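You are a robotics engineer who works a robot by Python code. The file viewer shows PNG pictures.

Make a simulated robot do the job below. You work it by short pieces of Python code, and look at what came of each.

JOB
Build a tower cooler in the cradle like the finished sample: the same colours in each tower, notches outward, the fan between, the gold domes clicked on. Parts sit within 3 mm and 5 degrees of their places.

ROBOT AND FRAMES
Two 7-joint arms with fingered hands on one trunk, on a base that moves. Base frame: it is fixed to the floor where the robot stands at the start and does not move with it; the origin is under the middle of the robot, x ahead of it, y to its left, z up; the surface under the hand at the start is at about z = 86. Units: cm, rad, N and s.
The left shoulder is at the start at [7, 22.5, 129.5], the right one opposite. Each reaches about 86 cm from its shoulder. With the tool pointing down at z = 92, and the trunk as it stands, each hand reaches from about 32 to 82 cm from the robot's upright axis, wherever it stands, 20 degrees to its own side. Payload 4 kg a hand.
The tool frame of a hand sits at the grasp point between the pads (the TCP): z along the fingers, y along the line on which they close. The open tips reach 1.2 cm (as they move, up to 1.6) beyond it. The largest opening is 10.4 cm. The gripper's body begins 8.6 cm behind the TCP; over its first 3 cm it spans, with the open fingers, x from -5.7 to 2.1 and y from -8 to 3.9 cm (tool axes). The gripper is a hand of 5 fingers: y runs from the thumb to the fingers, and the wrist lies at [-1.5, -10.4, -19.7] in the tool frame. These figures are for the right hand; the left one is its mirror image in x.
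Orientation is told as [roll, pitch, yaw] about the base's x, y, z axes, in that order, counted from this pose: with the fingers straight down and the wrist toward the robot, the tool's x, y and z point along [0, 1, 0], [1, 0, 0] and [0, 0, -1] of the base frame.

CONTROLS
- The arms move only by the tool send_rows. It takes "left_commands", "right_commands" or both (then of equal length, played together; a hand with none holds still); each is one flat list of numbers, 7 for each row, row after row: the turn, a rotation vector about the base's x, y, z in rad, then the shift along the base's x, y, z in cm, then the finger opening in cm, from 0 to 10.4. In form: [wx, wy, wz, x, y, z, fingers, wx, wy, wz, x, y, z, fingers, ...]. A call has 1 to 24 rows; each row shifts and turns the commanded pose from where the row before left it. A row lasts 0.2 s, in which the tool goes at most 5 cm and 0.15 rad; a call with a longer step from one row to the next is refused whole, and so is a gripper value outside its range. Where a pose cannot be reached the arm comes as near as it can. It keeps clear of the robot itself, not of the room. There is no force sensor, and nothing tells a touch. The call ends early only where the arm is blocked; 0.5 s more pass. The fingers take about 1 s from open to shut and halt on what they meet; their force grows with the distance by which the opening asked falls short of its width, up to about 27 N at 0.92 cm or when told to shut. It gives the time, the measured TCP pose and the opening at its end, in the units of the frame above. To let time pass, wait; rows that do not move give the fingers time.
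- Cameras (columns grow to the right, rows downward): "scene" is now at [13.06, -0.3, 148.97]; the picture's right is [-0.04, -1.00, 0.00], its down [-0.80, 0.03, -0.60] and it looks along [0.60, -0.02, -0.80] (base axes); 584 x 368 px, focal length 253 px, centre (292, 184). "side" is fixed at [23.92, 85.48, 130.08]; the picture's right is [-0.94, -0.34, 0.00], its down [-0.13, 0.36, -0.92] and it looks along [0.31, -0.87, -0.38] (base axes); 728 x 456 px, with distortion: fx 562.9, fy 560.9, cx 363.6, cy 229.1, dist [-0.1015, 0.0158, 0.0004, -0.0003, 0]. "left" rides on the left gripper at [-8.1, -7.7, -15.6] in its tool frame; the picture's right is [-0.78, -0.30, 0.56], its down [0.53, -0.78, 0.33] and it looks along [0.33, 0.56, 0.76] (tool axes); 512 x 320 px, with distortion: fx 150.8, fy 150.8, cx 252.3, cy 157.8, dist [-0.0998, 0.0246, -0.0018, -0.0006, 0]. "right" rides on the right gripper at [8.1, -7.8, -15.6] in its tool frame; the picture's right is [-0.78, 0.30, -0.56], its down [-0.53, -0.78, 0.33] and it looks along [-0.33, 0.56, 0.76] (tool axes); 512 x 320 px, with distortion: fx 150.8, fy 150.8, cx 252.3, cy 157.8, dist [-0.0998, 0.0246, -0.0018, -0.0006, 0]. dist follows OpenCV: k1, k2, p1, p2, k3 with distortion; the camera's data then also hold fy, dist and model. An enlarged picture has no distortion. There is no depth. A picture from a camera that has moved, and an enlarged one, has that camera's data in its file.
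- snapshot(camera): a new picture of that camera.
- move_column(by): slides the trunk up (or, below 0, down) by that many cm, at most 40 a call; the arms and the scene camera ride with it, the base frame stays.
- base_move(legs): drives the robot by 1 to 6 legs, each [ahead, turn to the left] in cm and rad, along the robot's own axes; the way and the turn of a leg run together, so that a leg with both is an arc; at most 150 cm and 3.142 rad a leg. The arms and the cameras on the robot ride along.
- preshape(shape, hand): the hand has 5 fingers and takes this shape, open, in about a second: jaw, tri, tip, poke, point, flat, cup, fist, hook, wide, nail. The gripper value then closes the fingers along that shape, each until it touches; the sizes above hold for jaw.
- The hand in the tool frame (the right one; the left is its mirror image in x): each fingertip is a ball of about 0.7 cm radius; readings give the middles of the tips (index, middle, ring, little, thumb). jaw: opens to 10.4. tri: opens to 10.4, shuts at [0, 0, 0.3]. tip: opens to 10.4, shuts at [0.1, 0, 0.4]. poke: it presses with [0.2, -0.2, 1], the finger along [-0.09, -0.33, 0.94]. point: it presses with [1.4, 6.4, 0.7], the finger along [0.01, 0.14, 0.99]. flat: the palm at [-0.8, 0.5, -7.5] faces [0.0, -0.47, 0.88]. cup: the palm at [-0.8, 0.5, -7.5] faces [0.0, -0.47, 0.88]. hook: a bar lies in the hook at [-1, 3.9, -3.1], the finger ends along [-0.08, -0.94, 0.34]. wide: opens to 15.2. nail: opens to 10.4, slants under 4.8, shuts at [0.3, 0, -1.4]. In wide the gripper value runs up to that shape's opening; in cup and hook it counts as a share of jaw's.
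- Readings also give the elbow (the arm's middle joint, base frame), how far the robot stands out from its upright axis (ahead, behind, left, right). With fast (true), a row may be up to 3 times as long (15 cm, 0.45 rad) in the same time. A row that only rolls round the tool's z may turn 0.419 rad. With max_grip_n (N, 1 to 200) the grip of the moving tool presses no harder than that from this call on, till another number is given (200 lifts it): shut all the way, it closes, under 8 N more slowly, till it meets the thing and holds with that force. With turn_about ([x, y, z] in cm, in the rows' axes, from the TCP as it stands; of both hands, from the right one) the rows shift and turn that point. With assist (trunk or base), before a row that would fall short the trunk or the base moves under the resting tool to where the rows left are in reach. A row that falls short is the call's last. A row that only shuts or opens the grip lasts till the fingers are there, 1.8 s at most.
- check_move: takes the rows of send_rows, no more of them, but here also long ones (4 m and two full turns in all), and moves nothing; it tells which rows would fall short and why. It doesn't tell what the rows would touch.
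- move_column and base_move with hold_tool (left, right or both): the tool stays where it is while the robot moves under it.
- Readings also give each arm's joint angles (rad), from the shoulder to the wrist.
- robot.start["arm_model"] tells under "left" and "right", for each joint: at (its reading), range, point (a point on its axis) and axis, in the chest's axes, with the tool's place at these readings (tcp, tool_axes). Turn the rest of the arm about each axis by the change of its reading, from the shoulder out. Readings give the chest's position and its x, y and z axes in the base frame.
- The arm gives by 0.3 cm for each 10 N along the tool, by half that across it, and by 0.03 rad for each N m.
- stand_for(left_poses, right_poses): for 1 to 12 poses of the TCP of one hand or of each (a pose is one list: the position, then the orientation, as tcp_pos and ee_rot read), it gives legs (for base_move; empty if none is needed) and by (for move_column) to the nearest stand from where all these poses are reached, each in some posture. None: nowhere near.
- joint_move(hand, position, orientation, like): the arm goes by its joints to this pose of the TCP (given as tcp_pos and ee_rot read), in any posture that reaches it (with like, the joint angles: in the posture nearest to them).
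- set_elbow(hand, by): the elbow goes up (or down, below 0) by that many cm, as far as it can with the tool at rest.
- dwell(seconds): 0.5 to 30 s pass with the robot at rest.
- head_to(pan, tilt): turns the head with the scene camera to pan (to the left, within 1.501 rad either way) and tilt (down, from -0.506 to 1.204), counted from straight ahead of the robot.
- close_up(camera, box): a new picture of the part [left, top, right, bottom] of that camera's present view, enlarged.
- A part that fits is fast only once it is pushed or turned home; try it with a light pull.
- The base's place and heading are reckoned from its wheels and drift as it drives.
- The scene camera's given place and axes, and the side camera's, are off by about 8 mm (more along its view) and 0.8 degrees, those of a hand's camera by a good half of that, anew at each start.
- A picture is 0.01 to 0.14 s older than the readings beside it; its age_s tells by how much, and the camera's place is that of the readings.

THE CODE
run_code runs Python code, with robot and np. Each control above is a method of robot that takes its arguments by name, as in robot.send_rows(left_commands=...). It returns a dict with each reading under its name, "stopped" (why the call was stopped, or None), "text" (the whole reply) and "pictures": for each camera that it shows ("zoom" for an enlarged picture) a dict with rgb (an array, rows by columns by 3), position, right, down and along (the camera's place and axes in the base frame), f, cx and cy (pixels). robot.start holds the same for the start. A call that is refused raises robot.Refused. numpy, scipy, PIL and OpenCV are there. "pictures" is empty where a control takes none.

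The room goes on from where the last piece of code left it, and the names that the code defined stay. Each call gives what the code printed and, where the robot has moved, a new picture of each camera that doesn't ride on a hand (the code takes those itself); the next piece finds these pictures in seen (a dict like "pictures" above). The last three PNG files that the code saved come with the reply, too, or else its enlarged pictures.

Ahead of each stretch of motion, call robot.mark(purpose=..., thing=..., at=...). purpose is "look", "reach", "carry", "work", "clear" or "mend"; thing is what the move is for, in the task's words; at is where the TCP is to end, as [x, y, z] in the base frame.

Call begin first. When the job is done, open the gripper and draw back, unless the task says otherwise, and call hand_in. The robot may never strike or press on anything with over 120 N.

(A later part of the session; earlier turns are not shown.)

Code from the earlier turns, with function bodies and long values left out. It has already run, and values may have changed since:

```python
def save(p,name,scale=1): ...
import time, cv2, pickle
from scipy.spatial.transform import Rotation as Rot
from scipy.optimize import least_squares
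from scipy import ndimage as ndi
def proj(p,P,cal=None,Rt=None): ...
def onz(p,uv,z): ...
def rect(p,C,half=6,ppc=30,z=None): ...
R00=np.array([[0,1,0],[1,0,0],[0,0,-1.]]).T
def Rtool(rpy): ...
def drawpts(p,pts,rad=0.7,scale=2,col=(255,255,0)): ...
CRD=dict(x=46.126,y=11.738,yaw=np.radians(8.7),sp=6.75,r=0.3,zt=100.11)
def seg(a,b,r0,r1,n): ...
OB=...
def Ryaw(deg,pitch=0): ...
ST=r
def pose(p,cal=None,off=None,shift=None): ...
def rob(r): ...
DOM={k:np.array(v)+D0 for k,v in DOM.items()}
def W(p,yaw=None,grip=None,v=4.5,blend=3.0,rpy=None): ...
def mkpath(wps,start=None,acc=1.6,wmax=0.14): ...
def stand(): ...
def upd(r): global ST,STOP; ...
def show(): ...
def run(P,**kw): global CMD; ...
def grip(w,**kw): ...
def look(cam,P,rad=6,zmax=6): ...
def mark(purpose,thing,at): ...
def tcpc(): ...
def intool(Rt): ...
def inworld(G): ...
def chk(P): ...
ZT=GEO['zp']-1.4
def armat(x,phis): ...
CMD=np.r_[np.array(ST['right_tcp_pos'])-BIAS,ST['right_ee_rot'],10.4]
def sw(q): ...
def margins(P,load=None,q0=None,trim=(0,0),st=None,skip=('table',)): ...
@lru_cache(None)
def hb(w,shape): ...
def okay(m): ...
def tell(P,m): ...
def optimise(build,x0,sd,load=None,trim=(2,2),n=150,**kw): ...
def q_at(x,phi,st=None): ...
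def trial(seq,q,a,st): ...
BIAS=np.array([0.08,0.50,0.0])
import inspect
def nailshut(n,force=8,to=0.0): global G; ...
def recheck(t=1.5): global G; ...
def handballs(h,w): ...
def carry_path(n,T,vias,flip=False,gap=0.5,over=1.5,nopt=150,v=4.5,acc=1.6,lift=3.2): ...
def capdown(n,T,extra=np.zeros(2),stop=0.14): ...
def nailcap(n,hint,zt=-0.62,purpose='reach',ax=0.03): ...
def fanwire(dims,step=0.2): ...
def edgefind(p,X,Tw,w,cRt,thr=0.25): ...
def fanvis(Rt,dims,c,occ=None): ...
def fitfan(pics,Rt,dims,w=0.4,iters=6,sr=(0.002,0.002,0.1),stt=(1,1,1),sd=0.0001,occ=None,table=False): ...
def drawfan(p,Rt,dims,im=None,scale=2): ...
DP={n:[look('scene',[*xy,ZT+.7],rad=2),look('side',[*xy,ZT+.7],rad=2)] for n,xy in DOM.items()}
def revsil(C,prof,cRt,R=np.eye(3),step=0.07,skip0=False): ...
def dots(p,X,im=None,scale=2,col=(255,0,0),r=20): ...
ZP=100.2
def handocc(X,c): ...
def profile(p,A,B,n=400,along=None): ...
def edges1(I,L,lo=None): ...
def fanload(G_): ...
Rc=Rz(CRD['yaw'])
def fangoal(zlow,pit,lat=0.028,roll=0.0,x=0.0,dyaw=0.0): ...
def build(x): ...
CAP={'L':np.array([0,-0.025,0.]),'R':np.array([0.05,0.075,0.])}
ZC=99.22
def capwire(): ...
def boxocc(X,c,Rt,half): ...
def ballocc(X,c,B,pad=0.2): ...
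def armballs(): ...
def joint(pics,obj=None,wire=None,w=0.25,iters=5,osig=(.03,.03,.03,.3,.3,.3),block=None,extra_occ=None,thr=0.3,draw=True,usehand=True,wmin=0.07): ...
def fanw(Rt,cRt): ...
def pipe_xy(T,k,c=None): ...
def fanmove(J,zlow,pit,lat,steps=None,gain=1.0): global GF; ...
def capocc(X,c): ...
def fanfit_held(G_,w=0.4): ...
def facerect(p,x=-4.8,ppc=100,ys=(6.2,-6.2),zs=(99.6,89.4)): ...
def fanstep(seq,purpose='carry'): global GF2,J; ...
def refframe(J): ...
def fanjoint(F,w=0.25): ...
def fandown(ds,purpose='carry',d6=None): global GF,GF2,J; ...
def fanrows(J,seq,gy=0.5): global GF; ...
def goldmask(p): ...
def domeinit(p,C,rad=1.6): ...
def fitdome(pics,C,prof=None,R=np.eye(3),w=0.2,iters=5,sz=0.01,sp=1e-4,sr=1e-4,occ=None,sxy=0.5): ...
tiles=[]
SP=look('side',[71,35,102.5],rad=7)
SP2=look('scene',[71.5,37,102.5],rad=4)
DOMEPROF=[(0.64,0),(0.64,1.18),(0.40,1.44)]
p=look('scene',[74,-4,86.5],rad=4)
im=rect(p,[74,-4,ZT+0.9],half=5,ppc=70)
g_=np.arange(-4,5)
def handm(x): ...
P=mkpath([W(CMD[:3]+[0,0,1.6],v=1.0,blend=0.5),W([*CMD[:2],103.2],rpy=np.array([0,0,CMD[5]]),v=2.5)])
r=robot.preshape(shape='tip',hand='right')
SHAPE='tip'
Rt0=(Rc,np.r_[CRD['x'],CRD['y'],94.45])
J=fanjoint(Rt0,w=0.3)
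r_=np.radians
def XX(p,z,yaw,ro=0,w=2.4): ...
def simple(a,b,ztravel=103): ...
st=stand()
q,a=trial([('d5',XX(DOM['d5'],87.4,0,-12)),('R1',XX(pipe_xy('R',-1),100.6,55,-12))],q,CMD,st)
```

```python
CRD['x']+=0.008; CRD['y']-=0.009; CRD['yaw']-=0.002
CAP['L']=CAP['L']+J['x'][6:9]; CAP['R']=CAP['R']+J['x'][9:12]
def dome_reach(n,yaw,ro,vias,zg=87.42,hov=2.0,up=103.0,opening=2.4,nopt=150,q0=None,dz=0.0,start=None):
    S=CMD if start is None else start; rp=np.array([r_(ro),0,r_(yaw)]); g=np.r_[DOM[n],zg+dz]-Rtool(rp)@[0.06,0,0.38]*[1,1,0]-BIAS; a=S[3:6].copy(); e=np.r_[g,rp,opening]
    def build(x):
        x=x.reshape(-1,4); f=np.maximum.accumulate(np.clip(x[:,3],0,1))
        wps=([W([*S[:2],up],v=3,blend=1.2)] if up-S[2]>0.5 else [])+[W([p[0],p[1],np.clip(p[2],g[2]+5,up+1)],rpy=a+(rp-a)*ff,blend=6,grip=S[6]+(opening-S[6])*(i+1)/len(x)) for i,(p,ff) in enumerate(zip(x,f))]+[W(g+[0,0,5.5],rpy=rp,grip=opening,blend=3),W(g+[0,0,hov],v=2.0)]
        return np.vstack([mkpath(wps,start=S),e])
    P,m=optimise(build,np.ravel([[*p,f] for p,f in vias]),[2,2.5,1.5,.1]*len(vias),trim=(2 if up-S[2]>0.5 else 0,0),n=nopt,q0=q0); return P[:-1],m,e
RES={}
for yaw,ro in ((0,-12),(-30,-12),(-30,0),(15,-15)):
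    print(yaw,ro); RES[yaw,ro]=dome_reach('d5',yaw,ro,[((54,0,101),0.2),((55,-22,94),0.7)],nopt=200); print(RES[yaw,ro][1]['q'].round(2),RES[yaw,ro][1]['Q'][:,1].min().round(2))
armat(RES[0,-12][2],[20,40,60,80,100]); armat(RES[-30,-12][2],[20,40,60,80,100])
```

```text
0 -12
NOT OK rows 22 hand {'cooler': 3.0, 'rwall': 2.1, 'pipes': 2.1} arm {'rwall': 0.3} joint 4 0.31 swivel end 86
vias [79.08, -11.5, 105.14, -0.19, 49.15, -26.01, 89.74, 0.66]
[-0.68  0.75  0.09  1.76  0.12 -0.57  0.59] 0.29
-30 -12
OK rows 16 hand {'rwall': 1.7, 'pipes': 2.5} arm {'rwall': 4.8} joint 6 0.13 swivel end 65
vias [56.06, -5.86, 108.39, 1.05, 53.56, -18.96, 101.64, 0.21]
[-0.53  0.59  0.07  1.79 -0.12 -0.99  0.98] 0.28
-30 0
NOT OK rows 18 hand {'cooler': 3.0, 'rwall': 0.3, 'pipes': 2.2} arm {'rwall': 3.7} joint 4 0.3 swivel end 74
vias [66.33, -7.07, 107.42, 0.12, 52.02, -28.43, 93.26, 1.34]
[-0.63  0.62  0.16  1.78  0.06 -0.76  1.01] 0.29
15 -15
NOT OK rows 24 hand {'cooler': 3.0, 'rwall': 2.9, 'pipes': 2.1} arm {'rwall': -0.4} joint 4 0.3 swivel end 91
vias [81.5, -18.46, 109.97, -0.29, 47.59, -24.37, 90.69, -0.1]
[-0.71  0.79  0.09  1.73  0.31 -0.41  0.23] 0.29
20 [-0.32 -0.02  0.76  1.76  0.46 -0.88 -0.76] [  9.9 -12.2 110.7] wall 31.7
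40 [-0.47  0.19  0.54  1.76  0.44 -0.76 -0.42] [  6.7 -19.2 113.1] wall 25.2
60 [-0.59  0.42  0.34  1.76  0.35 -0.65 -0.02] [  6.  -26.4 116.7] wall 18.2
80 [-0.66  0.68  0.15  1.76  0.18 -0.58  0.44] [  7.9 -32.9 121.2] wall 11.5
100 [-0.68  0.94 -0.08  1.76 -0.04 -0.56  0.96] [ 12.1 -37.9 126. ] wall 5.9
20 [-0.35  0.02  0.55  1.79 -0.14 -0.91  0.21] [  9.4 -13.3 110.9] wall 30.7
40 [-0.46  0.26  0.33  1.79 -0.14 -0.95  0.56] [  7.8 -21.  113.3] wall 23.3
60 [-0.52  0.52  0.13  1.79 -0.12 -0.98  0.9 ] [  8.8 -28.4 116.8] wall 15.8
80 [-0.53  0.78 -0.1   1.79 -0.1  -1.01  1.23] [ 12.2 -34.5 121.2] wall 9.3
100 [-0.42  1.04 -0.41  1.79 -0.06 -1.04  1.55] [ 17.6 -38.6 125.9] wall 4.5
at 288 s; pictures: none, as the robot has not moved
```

```python
mid=np.r_[47.0,-10,99.5,r_(-5),0,r_(4),4.5]
P1=mkpath([W([46.8,2,103],grip=7.5,blend=4),W(mid[:3],rpy=mid[3:6],grip=mid[6])]); m1=margins(P1); tell(P1,m1); print(m1['q'].round(2),m1['arm']['rwall'])
armat(mid,[0,10,20,30,40,50,60,70])
for ph in (30,20):
    P2,m2,e=dome_reach('d5',0,-12,[((46.5,-22,95),0.7)],nopt=30,q0=q_at(mid,ph),start=mid,up=99); print(m2['arm']['rwall'],m2['Q'][:,1].min())
    trial([('R1',XX(pipe_xy('R',-1),100.6,55,-12))],m2['q'],e,stand())
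```

```text
NOT OK rows 8 hand {'cooler': 2.7, 'pipes': 2.5} arm {'rwall': 0.8} joint 4 0.16 swivel end 61
[-0.32  0.85 -0.4   2.32  0.   -1.24  0.93] 0.7757904187182572
0 [-0.43 -0.08  0.17  2.32 -0.01 -1.23 -0.12] [  6.4  -9.8 111.8] wall 34.6
10 [-0.45  0.08  0.09  2.32 -0.01 -1.23  0.05] [  6.6 -14.7 112.1] wall 29.7
20 [-0.46  0.23  0.01  2.32 -0.01 -1.23  0.22] [  7.5 -19.5 112.8] wall 24.8
30 [-0.45  0.39 -0.07  2.32 -0.01 -1.23  0.4 ] [  9.1 -24.  114.1] wall 20.1
40 [-0.43  0.54 -0.16  2.32 -0.01 -1.23  0.57] [ 11.2 -28.2 115.9] wall 15.7
50 [-0.39  0.69 -0.27  2.32 -0.   -1.23  0.75] [ 13.9 -31.7 118. ] wall 11.8
60 [-0.32  0.84 -0.4   2.32  0.   -1.24  0.92] [ 17.1 -34.6 120.5] wall 8.4
70 [-0.2   0.98 -0.57  2.32  0.   -1.23  1.09] [ 20.6 -36.8 123.2] wall 5.8
OK rows 10 hand {'rwall': 2.1} arm {'rwall': 5.0} joint 4 0.2 swivel end 73
vias [47.36, -21.03, 97.56, 0.41]
4.96389027260331 0.406134407862264
R1: w3.9 j4 0.08 s24
OK rows 10 hand {'rwall': 2.1} arm {} joint 4 0.21 swivel end 65
vias [46.5, -22.38, 95.22, 0.85]
6.655709356638331 0.24586103535325263
R1: w6.7 j4 0.08 s18
at 288 s; pictures: none, as the robot has not moved
```

```python
st7=(*stand()[:3],7.0); _stand=stand
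a=XX(pipe_xy('R',0),100.6,60)
try:
    stand=lambda: st7
    for ph in (40,30,20):
      for yaw,ro in ((0,-12),(-25,-12)):
        P2,m2,e=dome_reach('d5',yaw,ro,[((50,-4,101),0.2),((50,-22,94),0.7)],nopt=80,q0=q_at(a,ph),start=a); print('  ',ph,yaw,'wall',round(m2['arm']['rwall'],1),'q2min',m2['Q'][:,1].min().round(2))
        trial([('R1',XX(pipe_xy('R',-1),100.6,60,-12))],m2['q'],e,st7)
finally: stand=_stand
print('now'); P2,m2,e=RES[-30,-12]; trial([('R1',XX(pipe_xy('R',-1),100.6,55,-12))],m2['q'],e,stand())
```

```text
NOT OK rows 16 hand {'cooler': 1.9, 'rwall': 2.1, 'pipes': 1.5} arm {'rwall': 2.0} joint 4 0.21 swivel end 78
vias [58.84, -3.5, 100.16, 0.26, 48.48, -13.3, 92.97, 0.65]
   40 0 wall 2.0 q2min 0.58
R1: w-1.1 j4 -0.06 s36
OK rows 16 hand {'cooler': 1.6, 'rwall': 1.7, 'pipes': 1.5} arm {'rwall': 4.5} joint 4 0.19 swivel end 64
vias [52.72, -3.8, 99.29, 0.37, 47.19, -12.73, 93.58, 0.66]
   40 -25 wall 4.5 q2min 0.58
R1: w0.5 j4 -0.08 s37
OK rows 14 hand {'cooler': 2.2, 'rwall': 2.1, 'pipes': 1.7} arm {'rwall': 5.2} joint 4 0.13 swivel end 61
vias [49.78, -5.67, 101.29, 0.35, 46.94, -18.64, 95.98, 0.7]
   30 0 wall 5.2 q2min 0.45
R1: w5.2 j4 -0.06 s25
OK rows 16 hand {'cooler': 2.3, 'rwall': 1.7, 'pipes': 1.7} arm {'rwall': 4.9} joint 4 0.13 swivel end 42
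vias [49.29, -7.9, 101.23, 0.25, 47.84, -20.52, 95.55, 0.75]
   30 -25 wall 4.9 q2min 0.3
R1: w8.8 j4 -0.08 s23
OK rows 14 hand {'cooler': 2.4, 'rwall': 2.1, 'pipes': 1.7} arm {} joint 4 0.14 swivel end 45
vias [49.25, -6.89, 101.89, 0.26, 47.51, -17.13, 97.39, 0.57]
   20 0 wall 6.7 q2min 0.26
R1: w6.7 j4 -0.06 s12
OK rows 16 hand {'cooler': 2.3, 'rwall': 1.7, 'pipes': 1.7} arm {} joint 4 0.13 swivel end 29
vias [49.25, -8.6, 101.39, 0.27, 46.94, -21.99, 95.31, 0.71]
   20 -25 wall 10.3 q2min 0.12
R1: w10.5 j4 -0.08 s12
now
R1: w2.0 j4 0.07 s34
at 288 s; pictures: none, as the robot has not moved
```

```python
P,m,e=dome_reach('d3',50,0,[((56,16,102),0.4),((64,19,96),0.9)],nopt=80); print(P[:,[0,1,2,5,6]].round(1).tolist())
def tipsw(T=None):
    R,t=T or tcpc(); return t+np.array(ST['right_fingertips'])[[0,4]]@R.T
def fingerballs(T=None):
    R,t=T or tcpc(); f=np.array(ST['right_fingertips']); i,th=f[0],f[4]
    B=np.vstack([seg(i,i+[0.1,1.0,-1.2],0.7,0.72,4),seg(i+[0.1,1.0,-1.2],[0.5,i[1]+2.2,-3.6],0.8,0.8,5),seg(th,th+[0,-0.8,-1.4],0.76,0.8,4),seg(th+[0,-0.8,-1.4],[0,th[1]-1.4,-4.7],0.95,1.0,6),seg([0,th[1]-1.4,-4.7],[0,-2.8,-9],1.2,1.7,5)])
    B[:,:3]=t+B[:,:3]@R.T; return B
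def dome_seen(n):
    C0=np.r_[DOM[n],ZT]; p=look('right',C0+[0,0,.7],rad=3); FB_=fingerballs(); u=domeinit(p,C0+[0,0,.7],1.0)
    C,R_,pr,inl=fitdome([p],C0,w=0.35,iters=6,sz=0.06,sxy=0.12,occ=lambda X,c,p:ballocc(X,c,FB_,0.05)); print(n,'seen off',(C-C0).round(2),inl,ST['right_fingertips'][0],ST['right_fingertips'][4])
    save(dots(p,C+revsil(C,pr,pose(p))[0],im=drawpts(p,tipsw())),'a.png')
    ps=look('side',C0+[0,0,2],rad=5); save(dots(ps,C0+revsil(C0,pr,pose(ps))[0],im=drawpts(ps,tipsw())),'b.png'); return C,inl
if okay(m) and chk(P):
    mark('reach','gold dome',e); run(P); time.sleep(0.8); CS,inl=dome_seen('d3')
```

```text
OK rows 10 hand {'cooler': 2.7} arm {} joint 4 0.32 swivel end 38
vias [56.28, 13.71, 104.57, 0.45, 63.88, 18.28, 95.46, 0.84]
[[46.5, 11.4, 103.2, 0.1, 10.4], [47.7, 11.7, 103.3, 0.2, 9.9], [50.4, 12.3, 103.5, 0.3, 8.8], [54.2, 13.3, 103.5, 0.4, 7.2], [58.0, 14.8, 101.8, 0.5, 5.5], [60.9, 16.5, 98.8, 0.6, 4.0], [63.7, 18.1, 95.7, 0.8, 2.6], [66.3, 19.0, 92.9, 0.9, 2.4], [66.7, 19.1, 90.6, 0.9, 2.4], [66.7, 19.1, 89.4, 0.9, 2.4]]
t 292.6 stop 133 tcp [66.61 19.57 89.5 ] err [-0.09  0.43  0.08] [ 9. -2. -1.] w 2.44 elbow [38.45, -9.98, 115.9] swivel 37 q [0.599, 0.131, -0.836, 1.026, 0.62, -0.754, -0.155] chest z 142.52 stopped: None
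d3 seen off [-0.09  0.09  0.1 ] (68, 68) [0.13, 1.42, 0.33] [0.04, -1.86, 0.24]
at 293 s; pictures: scene, side, a.png, b.png
```

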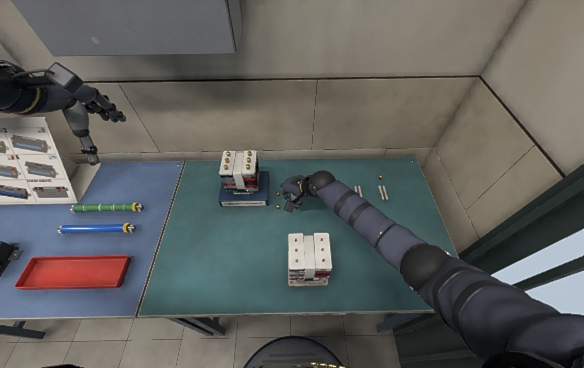

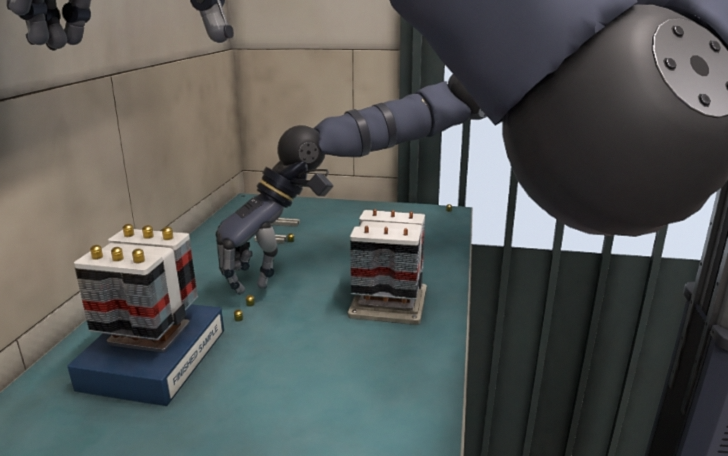

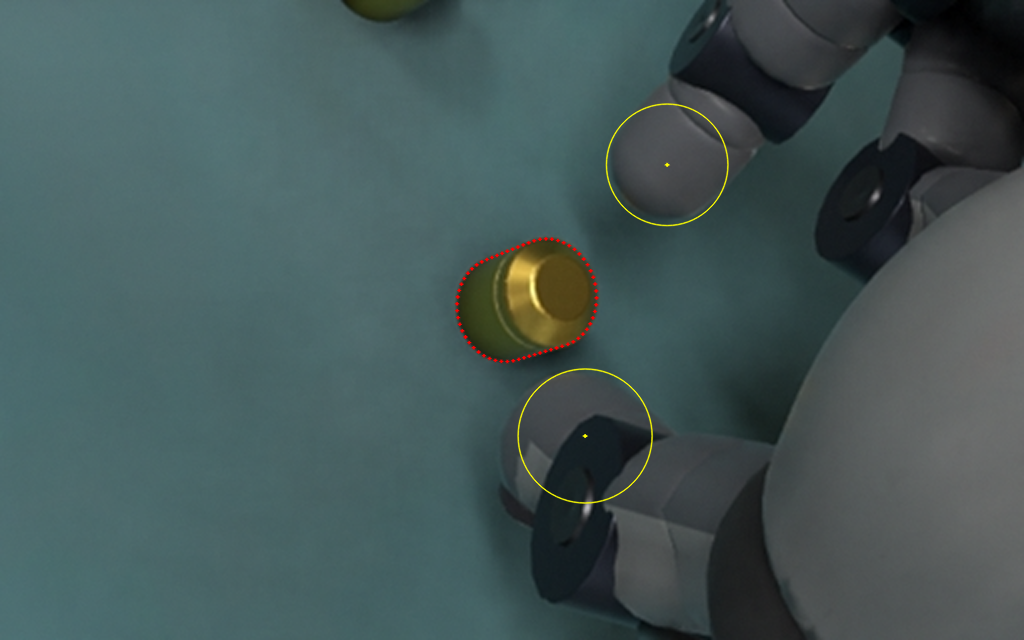

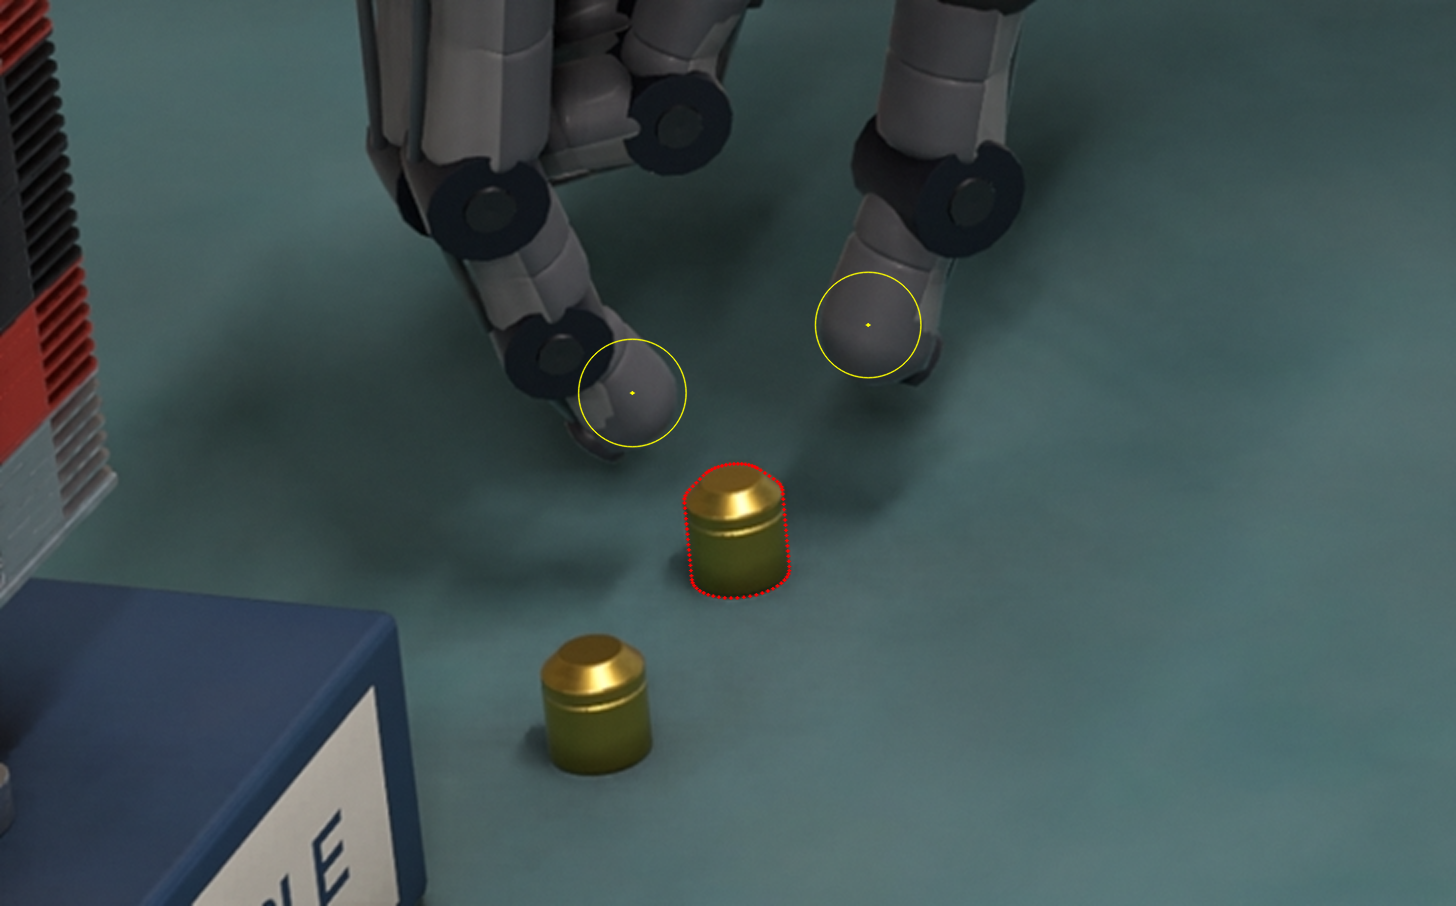

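```python
def dome_inhand(G_,sr=0.08,sxy=0.1,sz=0.1,side=True):
    Rt=inworld(G_); FB_=fingerballs(); c=Rt[1]+Rt[0][:,2]*0.7; pics=[look('right',c,rad=2)]
    C,R_,pr,inl=fitdome(pics,Rt[1],R=Rt[0],w=0.25,iters=6,sz=sz,sxy=sxy,sr=sr,occ=lambda X,c,p:ballocc(X,c,FB_,0.03)); G2=intool((R_,C))
    print('dome in tool',G2[1].round(2),'axis',G2[0][:,2].round(3),'world tilt %.1f'%np.degrees(np.arccos(R_[2,2])),inl,ST['right_fingertips'][0],ST['right_fingertips'][4])
    save(dots(pics[0],C+revsil(C,pr,pose(pics[0]),R_)[0]@R_.T),'a.png')
    if side: ps=look('side',c,rad=3); save(dots(ps,C+revsil(C,pr,pose(ps),R_)[0]@R_.T),'b.png')
    return G2,inl
def dome_grasp(n,C,h=1.0,force=10,my=None):
    global GD
    R,t=tcpc(); f=np.array(ST['right_fingertips'])[[0,4]].mean(0); f=np.array([f[0],f[1]*0.7 if my is None else my,0.33]); d=C+[0,0,h]-(t+R@f); g=CMD[:3]+d; print('shift',d.round(2))
    mark('reach','gold dome',g); run(mkpath([W(g+[0,0,1.1],v=1.5,blend=0.4),W(g,v=0.9)]))
    grip(0.0,max_grip_n=force); time.sleep(0.4)
    R,t=tcpc(); f=np.array(ST['right_fingertips'])[[0,4]].mean(0); GD,inl=dome_inhand((R.T,f+R.T@[0,0,-h]),sr=0.02); return inl
print(dome_grasp('d3',CS))
```

```text
shift [ 0.19  0.26 -2.04]
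t 293.8 stop 134 tcp [66.84 19.74 87.29] err [-0.05  0.35 -0.09] [ 6. -1.  6.] w 2.34 elbow [38.82, -8.53, 116.22] swivel 37 q [0.613, 0.091, -0.843, 0.909, 0.658, -0.684, -0.222] chest z 142.52 stopped: None
t 295.1 stop 135 tcp [66.83 19.75 87.31] err [-0.06  0.36 -0.07] [ 6. -1.  6.] w 0.58 elbow [38.82, -8.53, 116.22] swivel 37 q [0.613, 0.093, -0.843, 0.909, 0.658, -0.684, -0.222] chest z 142.52 stopped: None
tips [[0.04, 0.96, 0.38], [-0.89, -0.28, -5.11], [-2.53, -0.6, -6.03], [-3.48, -0.75, -6.48], [0.01, -1.11, 0.28]]
dome in tool [-0.   -0.26  1.39] axis [ 0.005  0.004 -1.   ] world tilt 0.1 (23, 40) [0.04, 0.96, 0.38] [0.01, -1.11, 0.28]
(23, 40)
at 295 s; pictures: scene, side, a.png, b.png
```

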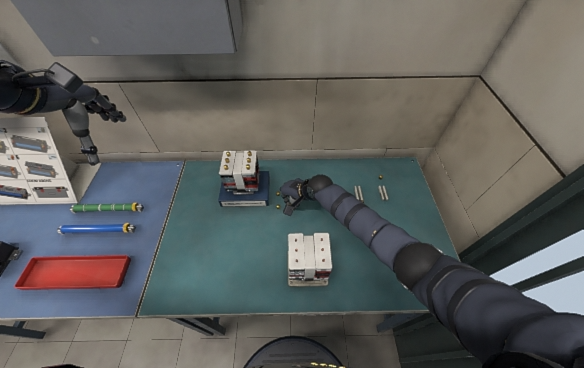

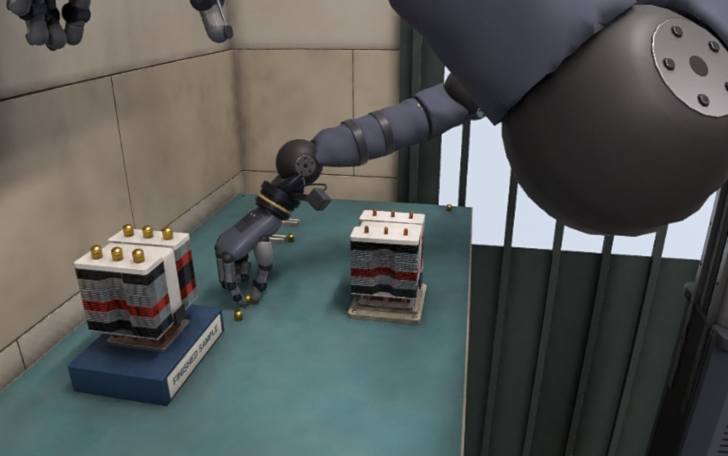

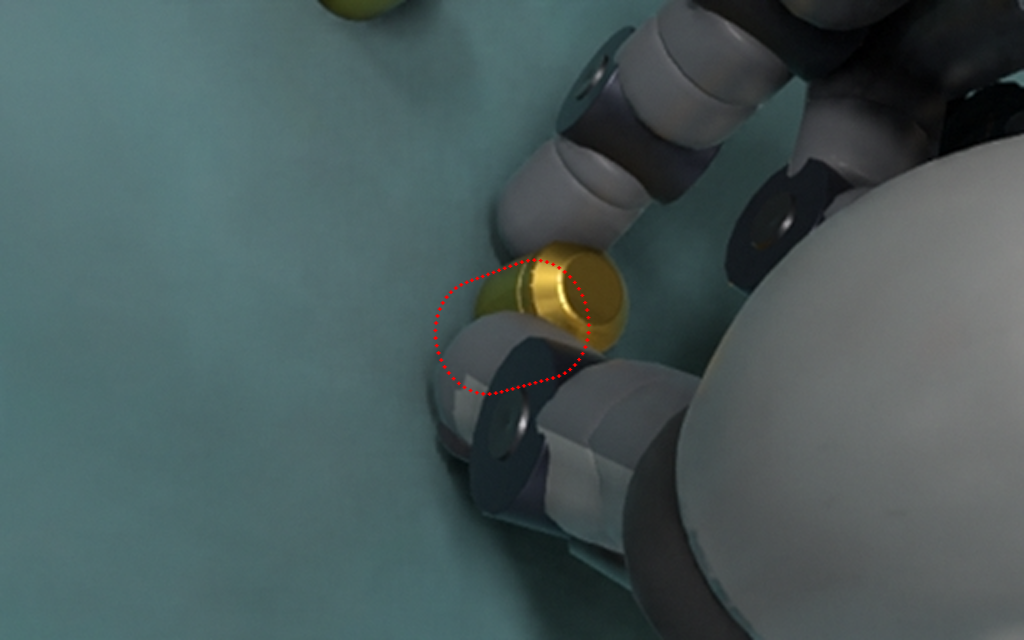

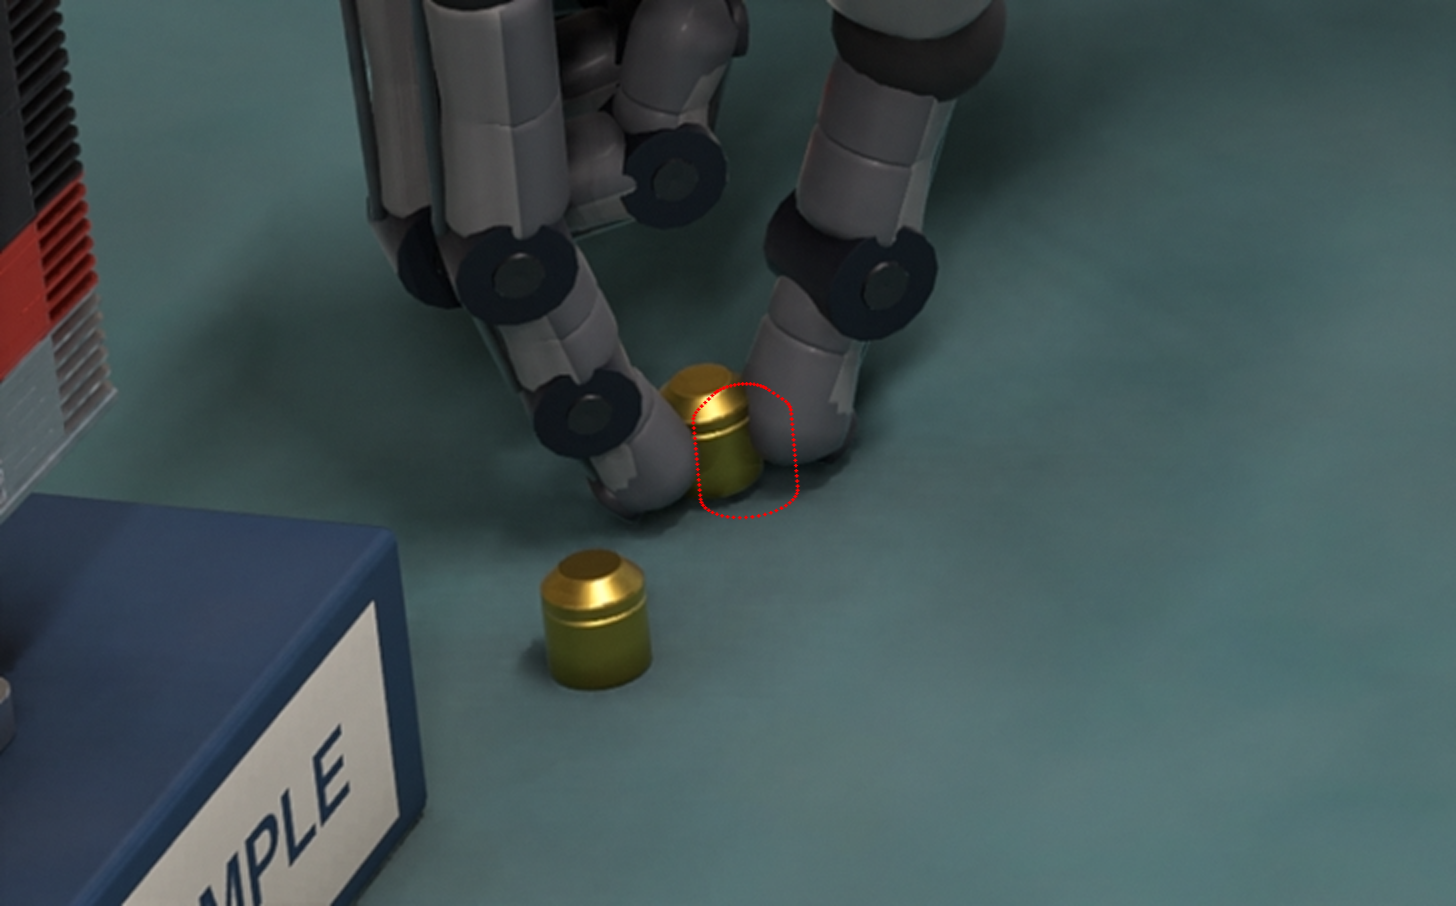

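```python
def goldpts(p,C,rad=1.5):
    c=cv2.GaussianBlur(p['rgb'].astype(np.float32),(0,0),0.7); R_,G_,B_=c[...,0],c[...,1],c[...,2]
    f=(np.minimum(R_,G_)-B_)/(np.minimum(R_,G_)+12); m=(f>0.2)&(G_>0.66*R_)
    uv=proj(p,C); sc=p['f']/((C-pose(p)[1])@pose(p)[0])[2]; yy,xx=np.indices(m.shape); m&=np.hypot(xx-uv[0],yy-uv[1])<rad*sc
    m=ndi.binary_opening(m,iterations=1); lab,n=ndi.label(ndi.binary_dilation(m,iterations=2))
    if n==0: return None
    sz=[(m&(lab==i)).sum()/(1+(np.hypot(*(np.array(ndi.center_of_mass(lab==i))[::-1]-uv))/sc/0.8)**4) for i in range(1,n+1)]; m&=lab==1+int(np.argmax(sz))
    if m.sum()<0.15*sc*sc: return None
    cs,_=cv2.findContours(m.astype(np.uint8),cv2.RETR_EXTERNAL,cv2.CHAIN_APPROX_NONE); pts=np.vstack([c_[:,0] for c_ in cs]).astype(np.float32); hull=cv2.convexHull(pts)
    keep=np.array([cv2.pointPolygonTest(hull,tuple(map(float,q)),True)<0.8 for q in pts]); pts=pts[keep]; d=pts-pts.mean(0)
    return (pts+0.45*d/np.linalg.norm(d,axis=1)[:,None])[::max(1,len(pts)//70)]
DIRS=np.c_[np.cos(np.linspace(0,2*np.pi,90,endpoint=False)),np.sin(np.linspace(0,2*np.pi,90,endpoint=False))]
an_=np.linspace(0,2*np.pi,40,endpoint=False); DRING=np.vstack([np.c_[r*np.cos(an_),r*np.sin(an_),np.full(40,z)] for r,z in DOMEPROF])
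def silres(p,pts,R,C,cRt=None):
    cRt=cRt or pose(p); uv=proj(p,C+DRING@R.T,Rt=cRt); sc=p['f']/((C-cRt[1])@cRt[0])[2]; return (pts@DIRS.T-(uv@DIRS.T).max(0)).max(1)/sc
def golddome(pics,R0,C0,sxy=0.3,sz=0.2,sr=0.1,off=0.05,cams=None):
    mid0=C0+R0[:,2]*0.8; data=[(p,goldpts(p,mid0)) for p in pics if p is not None]; data=[(p,q) for p,q in data if q is not None]
    if not data: return None
    cr=[(cams or {}).get(p['cam']) or pose(p) for p,q in data]
    def un(x): R=Rot.from_rotvec([x[3],x[4],0]).as_matrix()@R0; return R,mid0+x[:3]-R[:,2]*0.8
    def res(x): R,C=un(x); return [silres(p,q,R,C+(x[5:8] if p['cam']!='right' and len(data)>1 else 0),c) for (p,q),c in zip(data,cr)]
    x=np.zeros(8)
    for s in (0.15,0.05,0.02):
        def f(x):
            r=np.concatenate(res(x))/s; return np.r_[np.where(r>0,0.6*r+0.4*rob(r),rob(r))*0.5,x[:3]/[sxy,sxy,sz],x[3:5]/sr,x[5:]/off]
        so=least_squares(f,x,x_scale=[.1]*8); x=so.x
    R,C=un(x); ims=[]
    for (p,q),c in zip(data,cr):
        Cc=C+(x[5:8] if p['cam']!='right' and len(data)>1 else 0); im=cv2.resize(p['rgb'],None,fx=2,fy=2,interpolation=cv2.INTER_CUBIC)
        for u in (proj(p,Cc+revsil(Cc,DOMEPROF,c,R)[0]@R.T,Rt=c)+.5)*2-.5: cv2.circle(im,tuple(int(v*16) for v in u),16,(255,0,0),-1,cv2.LINE_AA,4)
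        for u in (q+.5)*2-.5: cv2.circle(im,tuple(int(v*16) for v in u),14,(0,255,255),-1,cv2.LINE_AA,4)
        cc=((proj(p,Cc+R[:,2]*.7,Rt=c)+.5)*2).astype(int); ims.append(cv2.copyMakeBorder(im,260,260,260,260,0)[cc[1]:cc[1]+520,cc[0]:cc[0]+520])
    return dict(R=R,C=C,n=[(int((np.abs(r)<0.03).sum()),len(r)) for r in res(x)],im=np.hstack(ims),off=x[5:8],sd=np.sqrt(np.diag(np.linalg.inv(so.jac.T@so.jac)))[:5])
def dome_inhand(G_,**kw):
    Rt=inworld(G_); c=Rt[1]+Rt[0][:,2]*0.7; D=golddome([look('right',c,rad=2),look('side',c,rad=2)],Rt[0],Rt[1],**{'off':0.1,**kw})
    if D is None: print('no dome seen'); return None,None
    G2=intool((D['R'],D['C'])); print('dome in tool',G2[1].round(2),'waist',(G2[1]+G2[0][:,2]).round(2),'axis',G2[0][:,2].round(3),'world tilt %.1f'%np.degrees(np.arccos(D['R'][2,2])),D['n'],D['off'].round(2),ST['right_fingertips'][0],ST['right_fingertips'][4]); save(D['im'],'a.png'); return G2,D
GD,D=dome_inhand(GD); im0=D['im']
r=robot.dwell(seconds=1.5); upd(r)
GD,D=dome_inhand(GD); save(np.vstack([im0,D['im']]),'a.png'); print(D['C'].round(2),D['sd'].round(3))
```

```text
dome in tool [-0.34  0.01  1.16] waist [-0.25  0.09  0.17] axis [ 0.097  0.077 -0.992] world tilt 6.8 [(116, 125), (88, 104)] [0.07 0.04 0.05] [0.04, 0.96, 0.38] [0.01, -1.11, 0.28]
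dome in tool [-0.34  0.03  1.16] waist [-0.24  0.09  0.17] axis [ 0.1    0.054 -0.994] world tilt 6.2 [(106, 128), (85, 102)] [0.06 0.04 0.06] [0.04, 0.96, 0.38] [0.01, -1.11, 0.28]
[67.13 19.57 86.14] [0.059 0.008 0.077 0.013 0.022]
at 297 s; pictures: scene, side, a.png
```

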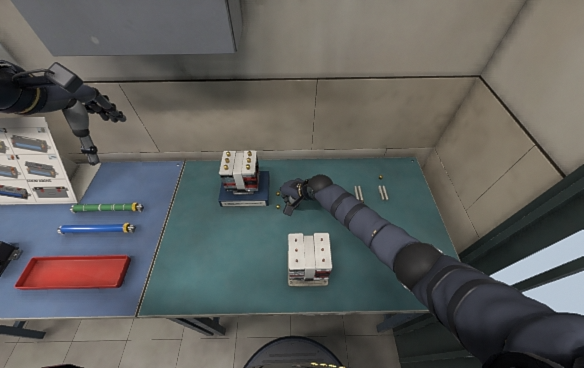

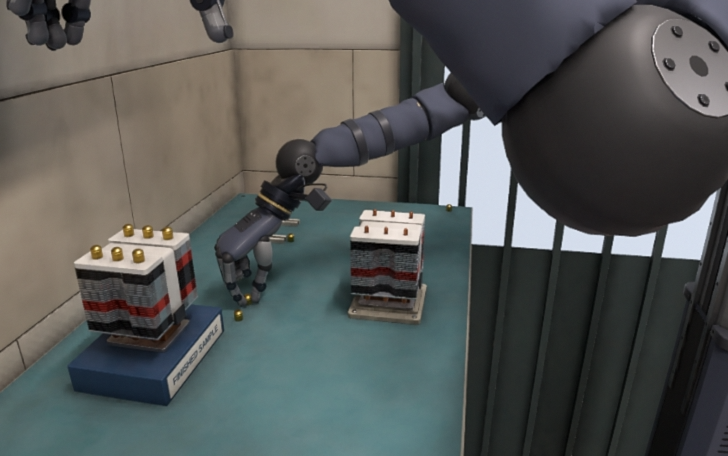

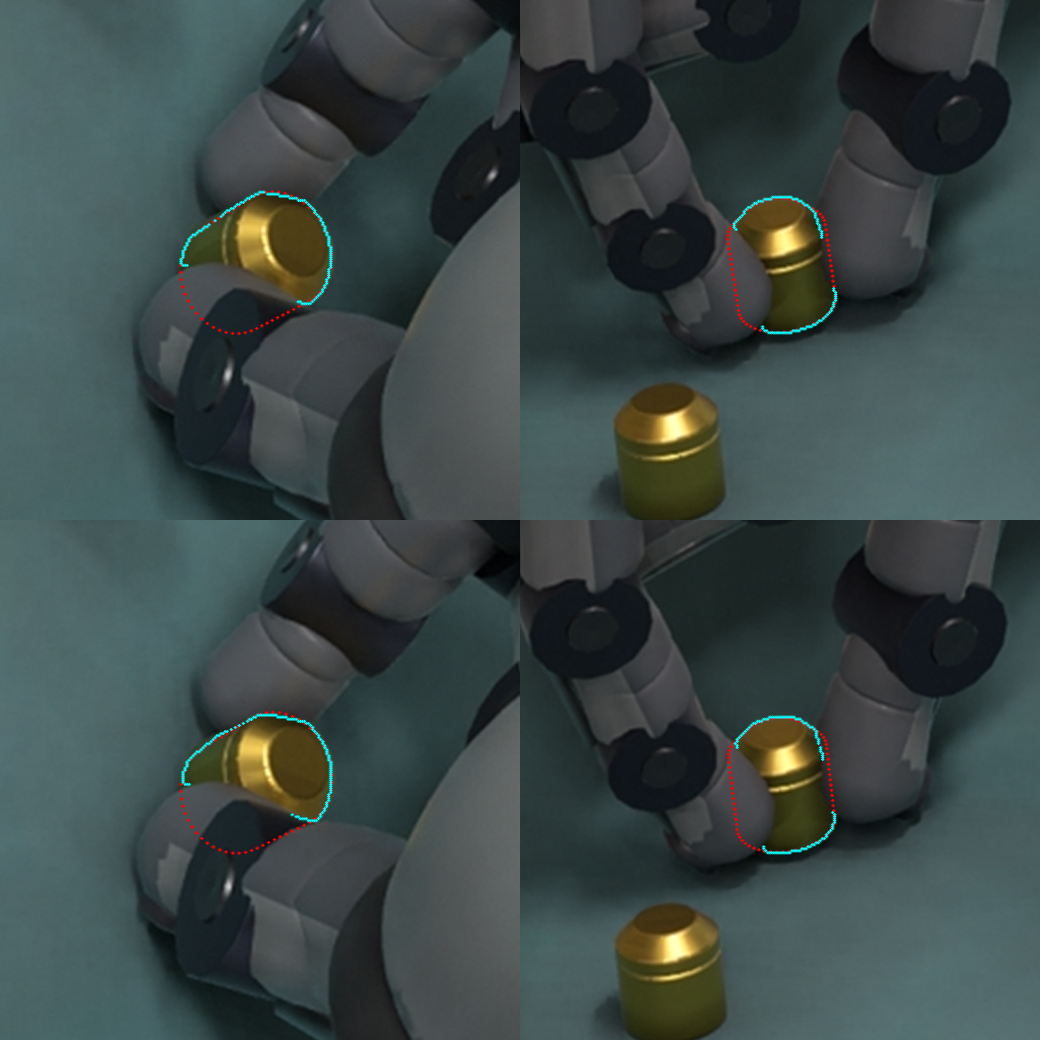

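```python
def dome_lift(dz=2.0):
    global GD
    P=mkpath([W(CMD[:3]+[0,0,dz],v=1.0)]); mark('carry','gold dome',P[-1]); run(P); time.sleep(0.5); G0_=GD; GD,D=dome_inhand(GD,sz=0.3)
    return GD is not None and np.linalg.norm(GD[1]-G0_[1])<0.35
def dome_goal(T,k,zb,yaw,G_):
    """TCP pose that holds the dome upright with its underside at zb over the pipe"""
    R=Ryaw(yaw); ax=R@G_[0][:,2]; v=np.cross(ax,[0,0,1.]); s=np.linalg.norm(v); R=Rot.from_rotvec(v/max(s,1e-9)*np.arcsin(s)).as_matrix()@R
    return np.r_[pipe_xy(T,k),zb]-R@G_[1],Rot.from_matrix(R@R00.T).as_euler('xyz')
def dome_carry(T,k,yaw,vias,gap=0.4,nopt=80,lift=1.5,go=True):
    h,rp=dome_goal(T,k,ZP+gap,yaw,GD); h=h-BIAS; a=CMD[3:6].copy(); over=1.7
    def build(x):
        x=x.reshape(-1,4); f=np.maximum.accumulate(np.clip(x[:,3],0,1))
        return mkpath([W(CMD[:3]+[0,0,lift],v=2.5,blend=1.5)]+[W([p[0],p[1],np.clip(p[2],CMD[2]+3,h[2]+over+1)],rpy=a+(rp-a)*ff,blend=6,v=4) for p,ff in zip(x,f)]+[W(h+[0,0,over],rpy=rp,blend=1.0,v=4),W(h,v=0.8)],acc=1.1)
    P,m=optimise(build,np.ravel([[*p,f] for p,f in vias]),[1.5,2,1.5,.08]*len(vias),np.array([GD[1]]),n=nopt,trim=(1,3)); print('end',P[-1].round(2))
    if go and okay(m) and chk(P): mark('carry','gold dome',P[-1]); run(P); time.sleep(0.9); return True
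    print('not moved'); return False
def dome_hover(T,k):
    """places of hand and dome over the pipe, from the hand and side cameras"""
    global GD
    Rt=inworld(GD); c=Rt[1]+Rt[0][:,2]*0.7; FB_=fingerballs(); DB=np.array([[*c,0.95]])
    pics=[p for p in [look('right',[*pipe_xy(T,0),99.5],rad=5),look('right',[CRD['x'],CRD['y'],99.5],rad=8),look('side',[CRD['x'],CRD['y'],99.5],rad=7)] if p is not None]
    J=joint(pics,w=0.3,extra_occ=lambda name,X,cc,p:ballocc(X,cc,np.vstack([FB_,DB]),0.15)); Rh,th=J['tcp']; x=J['x']; cams=sorted({p['cam'] for p in pics})
    ph,ps=look('right',c,rad=2),look('side',c,rad=2); R0,t0=pose(ph); Rr,tr=tcpc(); cR=(Rh@Rr.T@R0,th+Rh@Rr.T@(t0-tr)); Rs,ts=pose(ps); cS=(Rs,ts+x[18+6*cams.index('side'):][:3])
    D=golddome([ph,ps],Rh@GD[0],th+Rh@GD[1],off=0.025,cams={'right':cR,'side':cS})
    if D is None: print('no dome seen'); return None
    pp=J['F'][T,k][1]; G2=(Rh.T@D['R'],Rh.T@(D['C']-th)); print('in hand moved',(G2[1]-GD[1]).round(2),'| underside - pipe tip',(D['C']-pp).round(3),'axis',D['R'][:,2].round(3),D['n'],D['off'].round(2),'true-cmd',(th-CMD[:3]).round(2)); GD=G2
    save(D['im'],'a.png'); save(J['ims'][0],'b.png'); return dict(J=J,D=D,pipe=pp,tcp=(Rh,th))
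if dome_lift() and dome_carry('L',1,55,[((62,18,97),0.4),((54,16.5,103),0.9)]): H=dome_hover('L',1)
```

```text
t 297.5 stop 137 tcp [66.83 19.85 89.48] err [-0.06  0.46  0.1 ] [ 4. -2.  6.] w 0.65 elbow [38.62, -9.11, 116.11] swivel 37 q [0.609, 0.117, -0.836, 0.998, 0.632, -0.747, -0.176] chest z 142.52 stopped: None
dome in tool [-0.38  0.06  1.21] waist [-0.28  0.11  0.21] axis [ 0.103  0.05  -0.993] world tilt 6.4 [(104, 123), (84, 102)] [ 0.01  0.04 -0.03] [0.04, 0.96, 0.38] [0.01, -1.11, 0.28]
OK rows 10 hand {'cooler': 1.8, 'pipes': 2.0} arm {} joint 4 0.45 swivel end 38
vias [60.98, 17.38, 95.2, 0.32, 52.2, 16.38, 102.26, 0.99]
end [ 48.45  15.32 101.84   0.1   -0.05   0.96   0.  ]
t 299.9 stop 138 tcp [ 48.4   15.85 101.75] err [-0.05  0.53 -0.09] [ 2. -3.  6.] w 0.66 elbow [30.17, -22.09, 113.99] swivel 38 q [0.278, 0.476, -0.813, 2.04, 0.536, -1.138, 0.178] chest z 142.5 stopped: None
{'right L': (194, 194), 'right R': (188, 189), 'right pipe': (231, 246), 'side L': (97, 118), 'side R': (76, 77), 'side pipe': (214, 222)}
caps [-0.094 -0.003  0.     0.002 -0.007 -0.003] cooler [ 0.001  0.004 -0.001] {'right': [0.066, -0.056, 0.056], 'side': [-0.004, -0.002, 0.007]}
in hand moved [ 0.13 -0.04 -0.12] | underside - pipe tip [-0.184  0.001  0.504] axis [ 0.01  -0.057  0.998] [(105, 126), (85, 97)] [ 0.01 -0.    0.01] true-cmd [ 0.01  0.47 -0.03]
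at 300 s; pictures: scene, side, a.png, b.png
```

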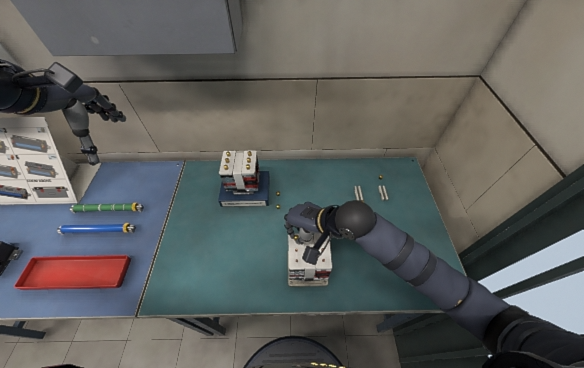

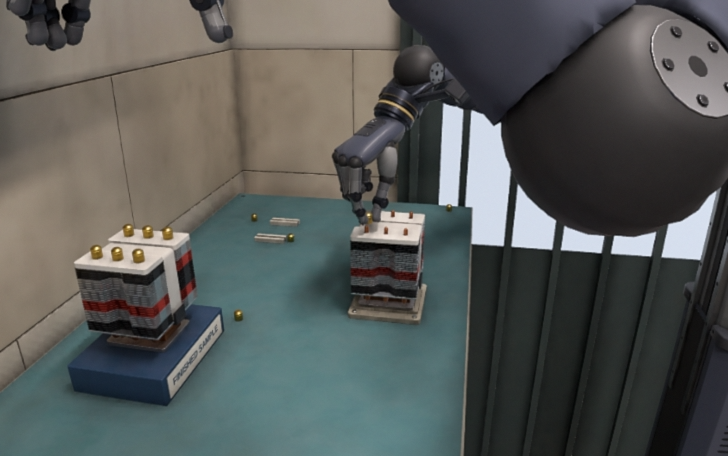

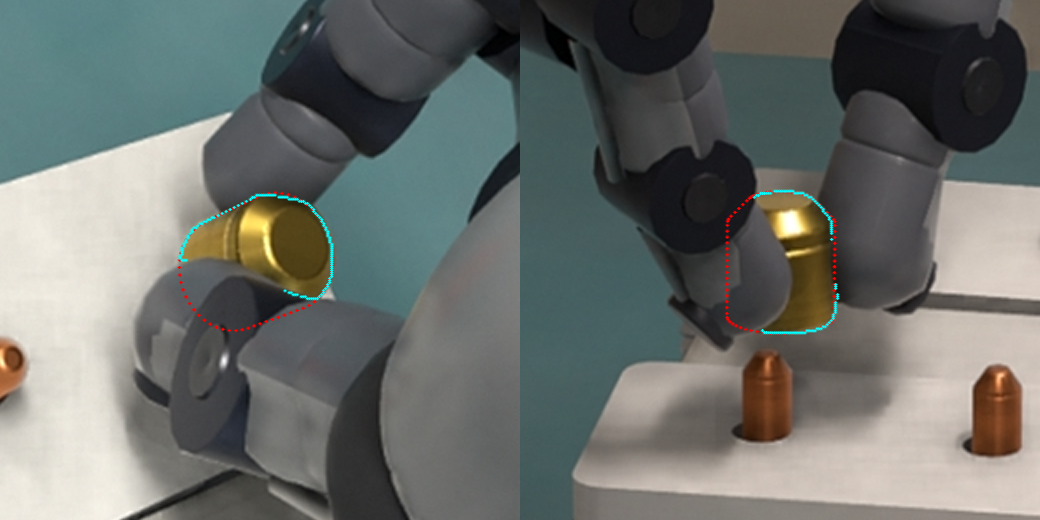

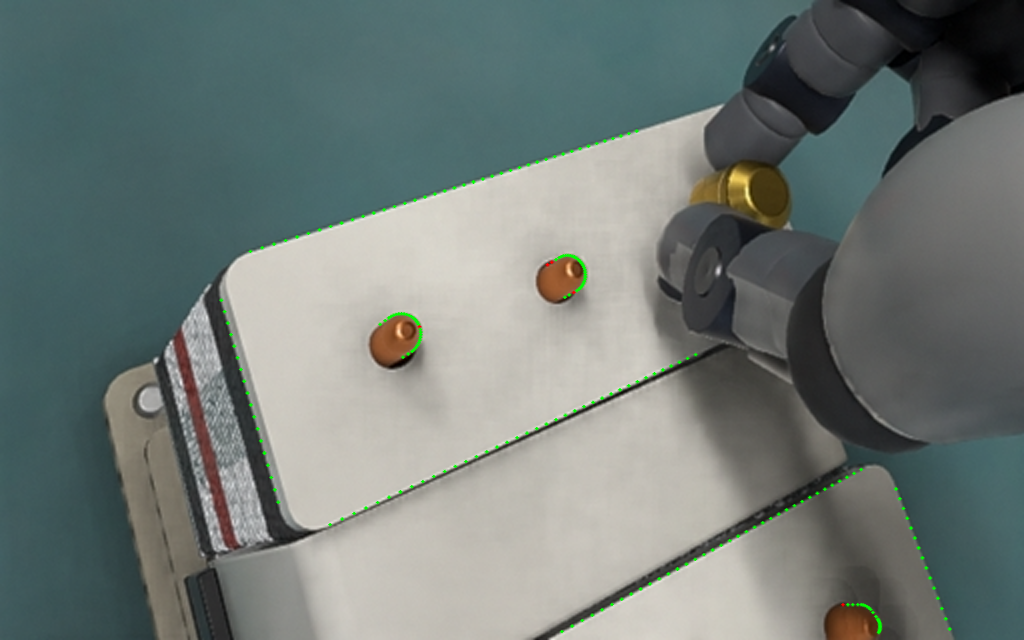

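```python
def dome_height(T,k,guess=ZC):
    C0=np.r_[pipe_xy(T,k),guess]; ps=look('side',C0+[0,0,.7],rad=2); D=golddome([ps],np.eye(3),C0,sxy=0.03,sz=0.6,sr=0.04)
    if D is None: print('no dome seen'); return None
    print('dome underside over cap %.3f'%(D['C'][2]-ZC),'xy',(D['C']-C0)[:2].round(2),'axis',D['R'][:,2].round(3),D['n']); return D
def dome_down(H,T,k,to=0.0,gt=0.8):
    Rh,th=H['tcp']; D=H['D']; v=np.cross(D['R'][:,2],[0,0,1.]); dR=Rot.from_rotvec(v*gt).as_matrix(); z0=D['C'][2]; rp=Rot.from_matrix(dR@Rtool(CMD[3:6])@R00.T).as_euler('xyz')
    zs=[z0-(z0-ZP)*0.3,ZP+0.1,ZP-0.12,ZP-0.38,ZP-0.65,ZC+0.15,ZC+to]
    P=np.array([CMD]+[np.r_[CMD[:3]+(np.r_[H['pipe'][:2],z]+dR@(th-D['C'])-th),rp,CMD[6]] for z in zs]); mark('carry','gold dome',P[-1]); run(P); time.sleep(0.5)
    D=dome_height(T,k,ZC+0.1); ps=look('side',[*pipe_xy(T,k),100],rad=3); save(ps,'b.png',2); save(look('right',[*pipe_xy(T,k),100],rad=3),'a.png',2); print(ST['right_fingertips']); return D
D=dome_down(H,'L',1,0.0); save(D['im'],'c.png')
```

```text
t 301.8 stop 139 tcp [ 48.39  16.04 100.29] err [-0.24  0.67 -0.06] [5. 1. 9.] w 0.61 elbow [30.37, -21.69, 113.64] swivel 38 q [0.284, 0.454, -0.84, 2.004, 0.494, -1.15, 0.176] chest z 142.54 stopped: None
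no dome seen
[[0.29, 0.59, 0.29], [-0.79, -0.07, -5.77], [-2.46, -0.53, -6.59], [-3.77, -0.41, -7.08], [0.57, -0.44, 0.12]]
Traceback (most recent call last):
  File "code149", line 10, in <module>
    D=dome_down(H,'L',1,0.0); save(D['im'],'c.png')
                                   ~^^^^^^
TypeError: 'NoneType' object is not subscriptable
at 303 s; pictures: scene, side, b.png, a.png
```

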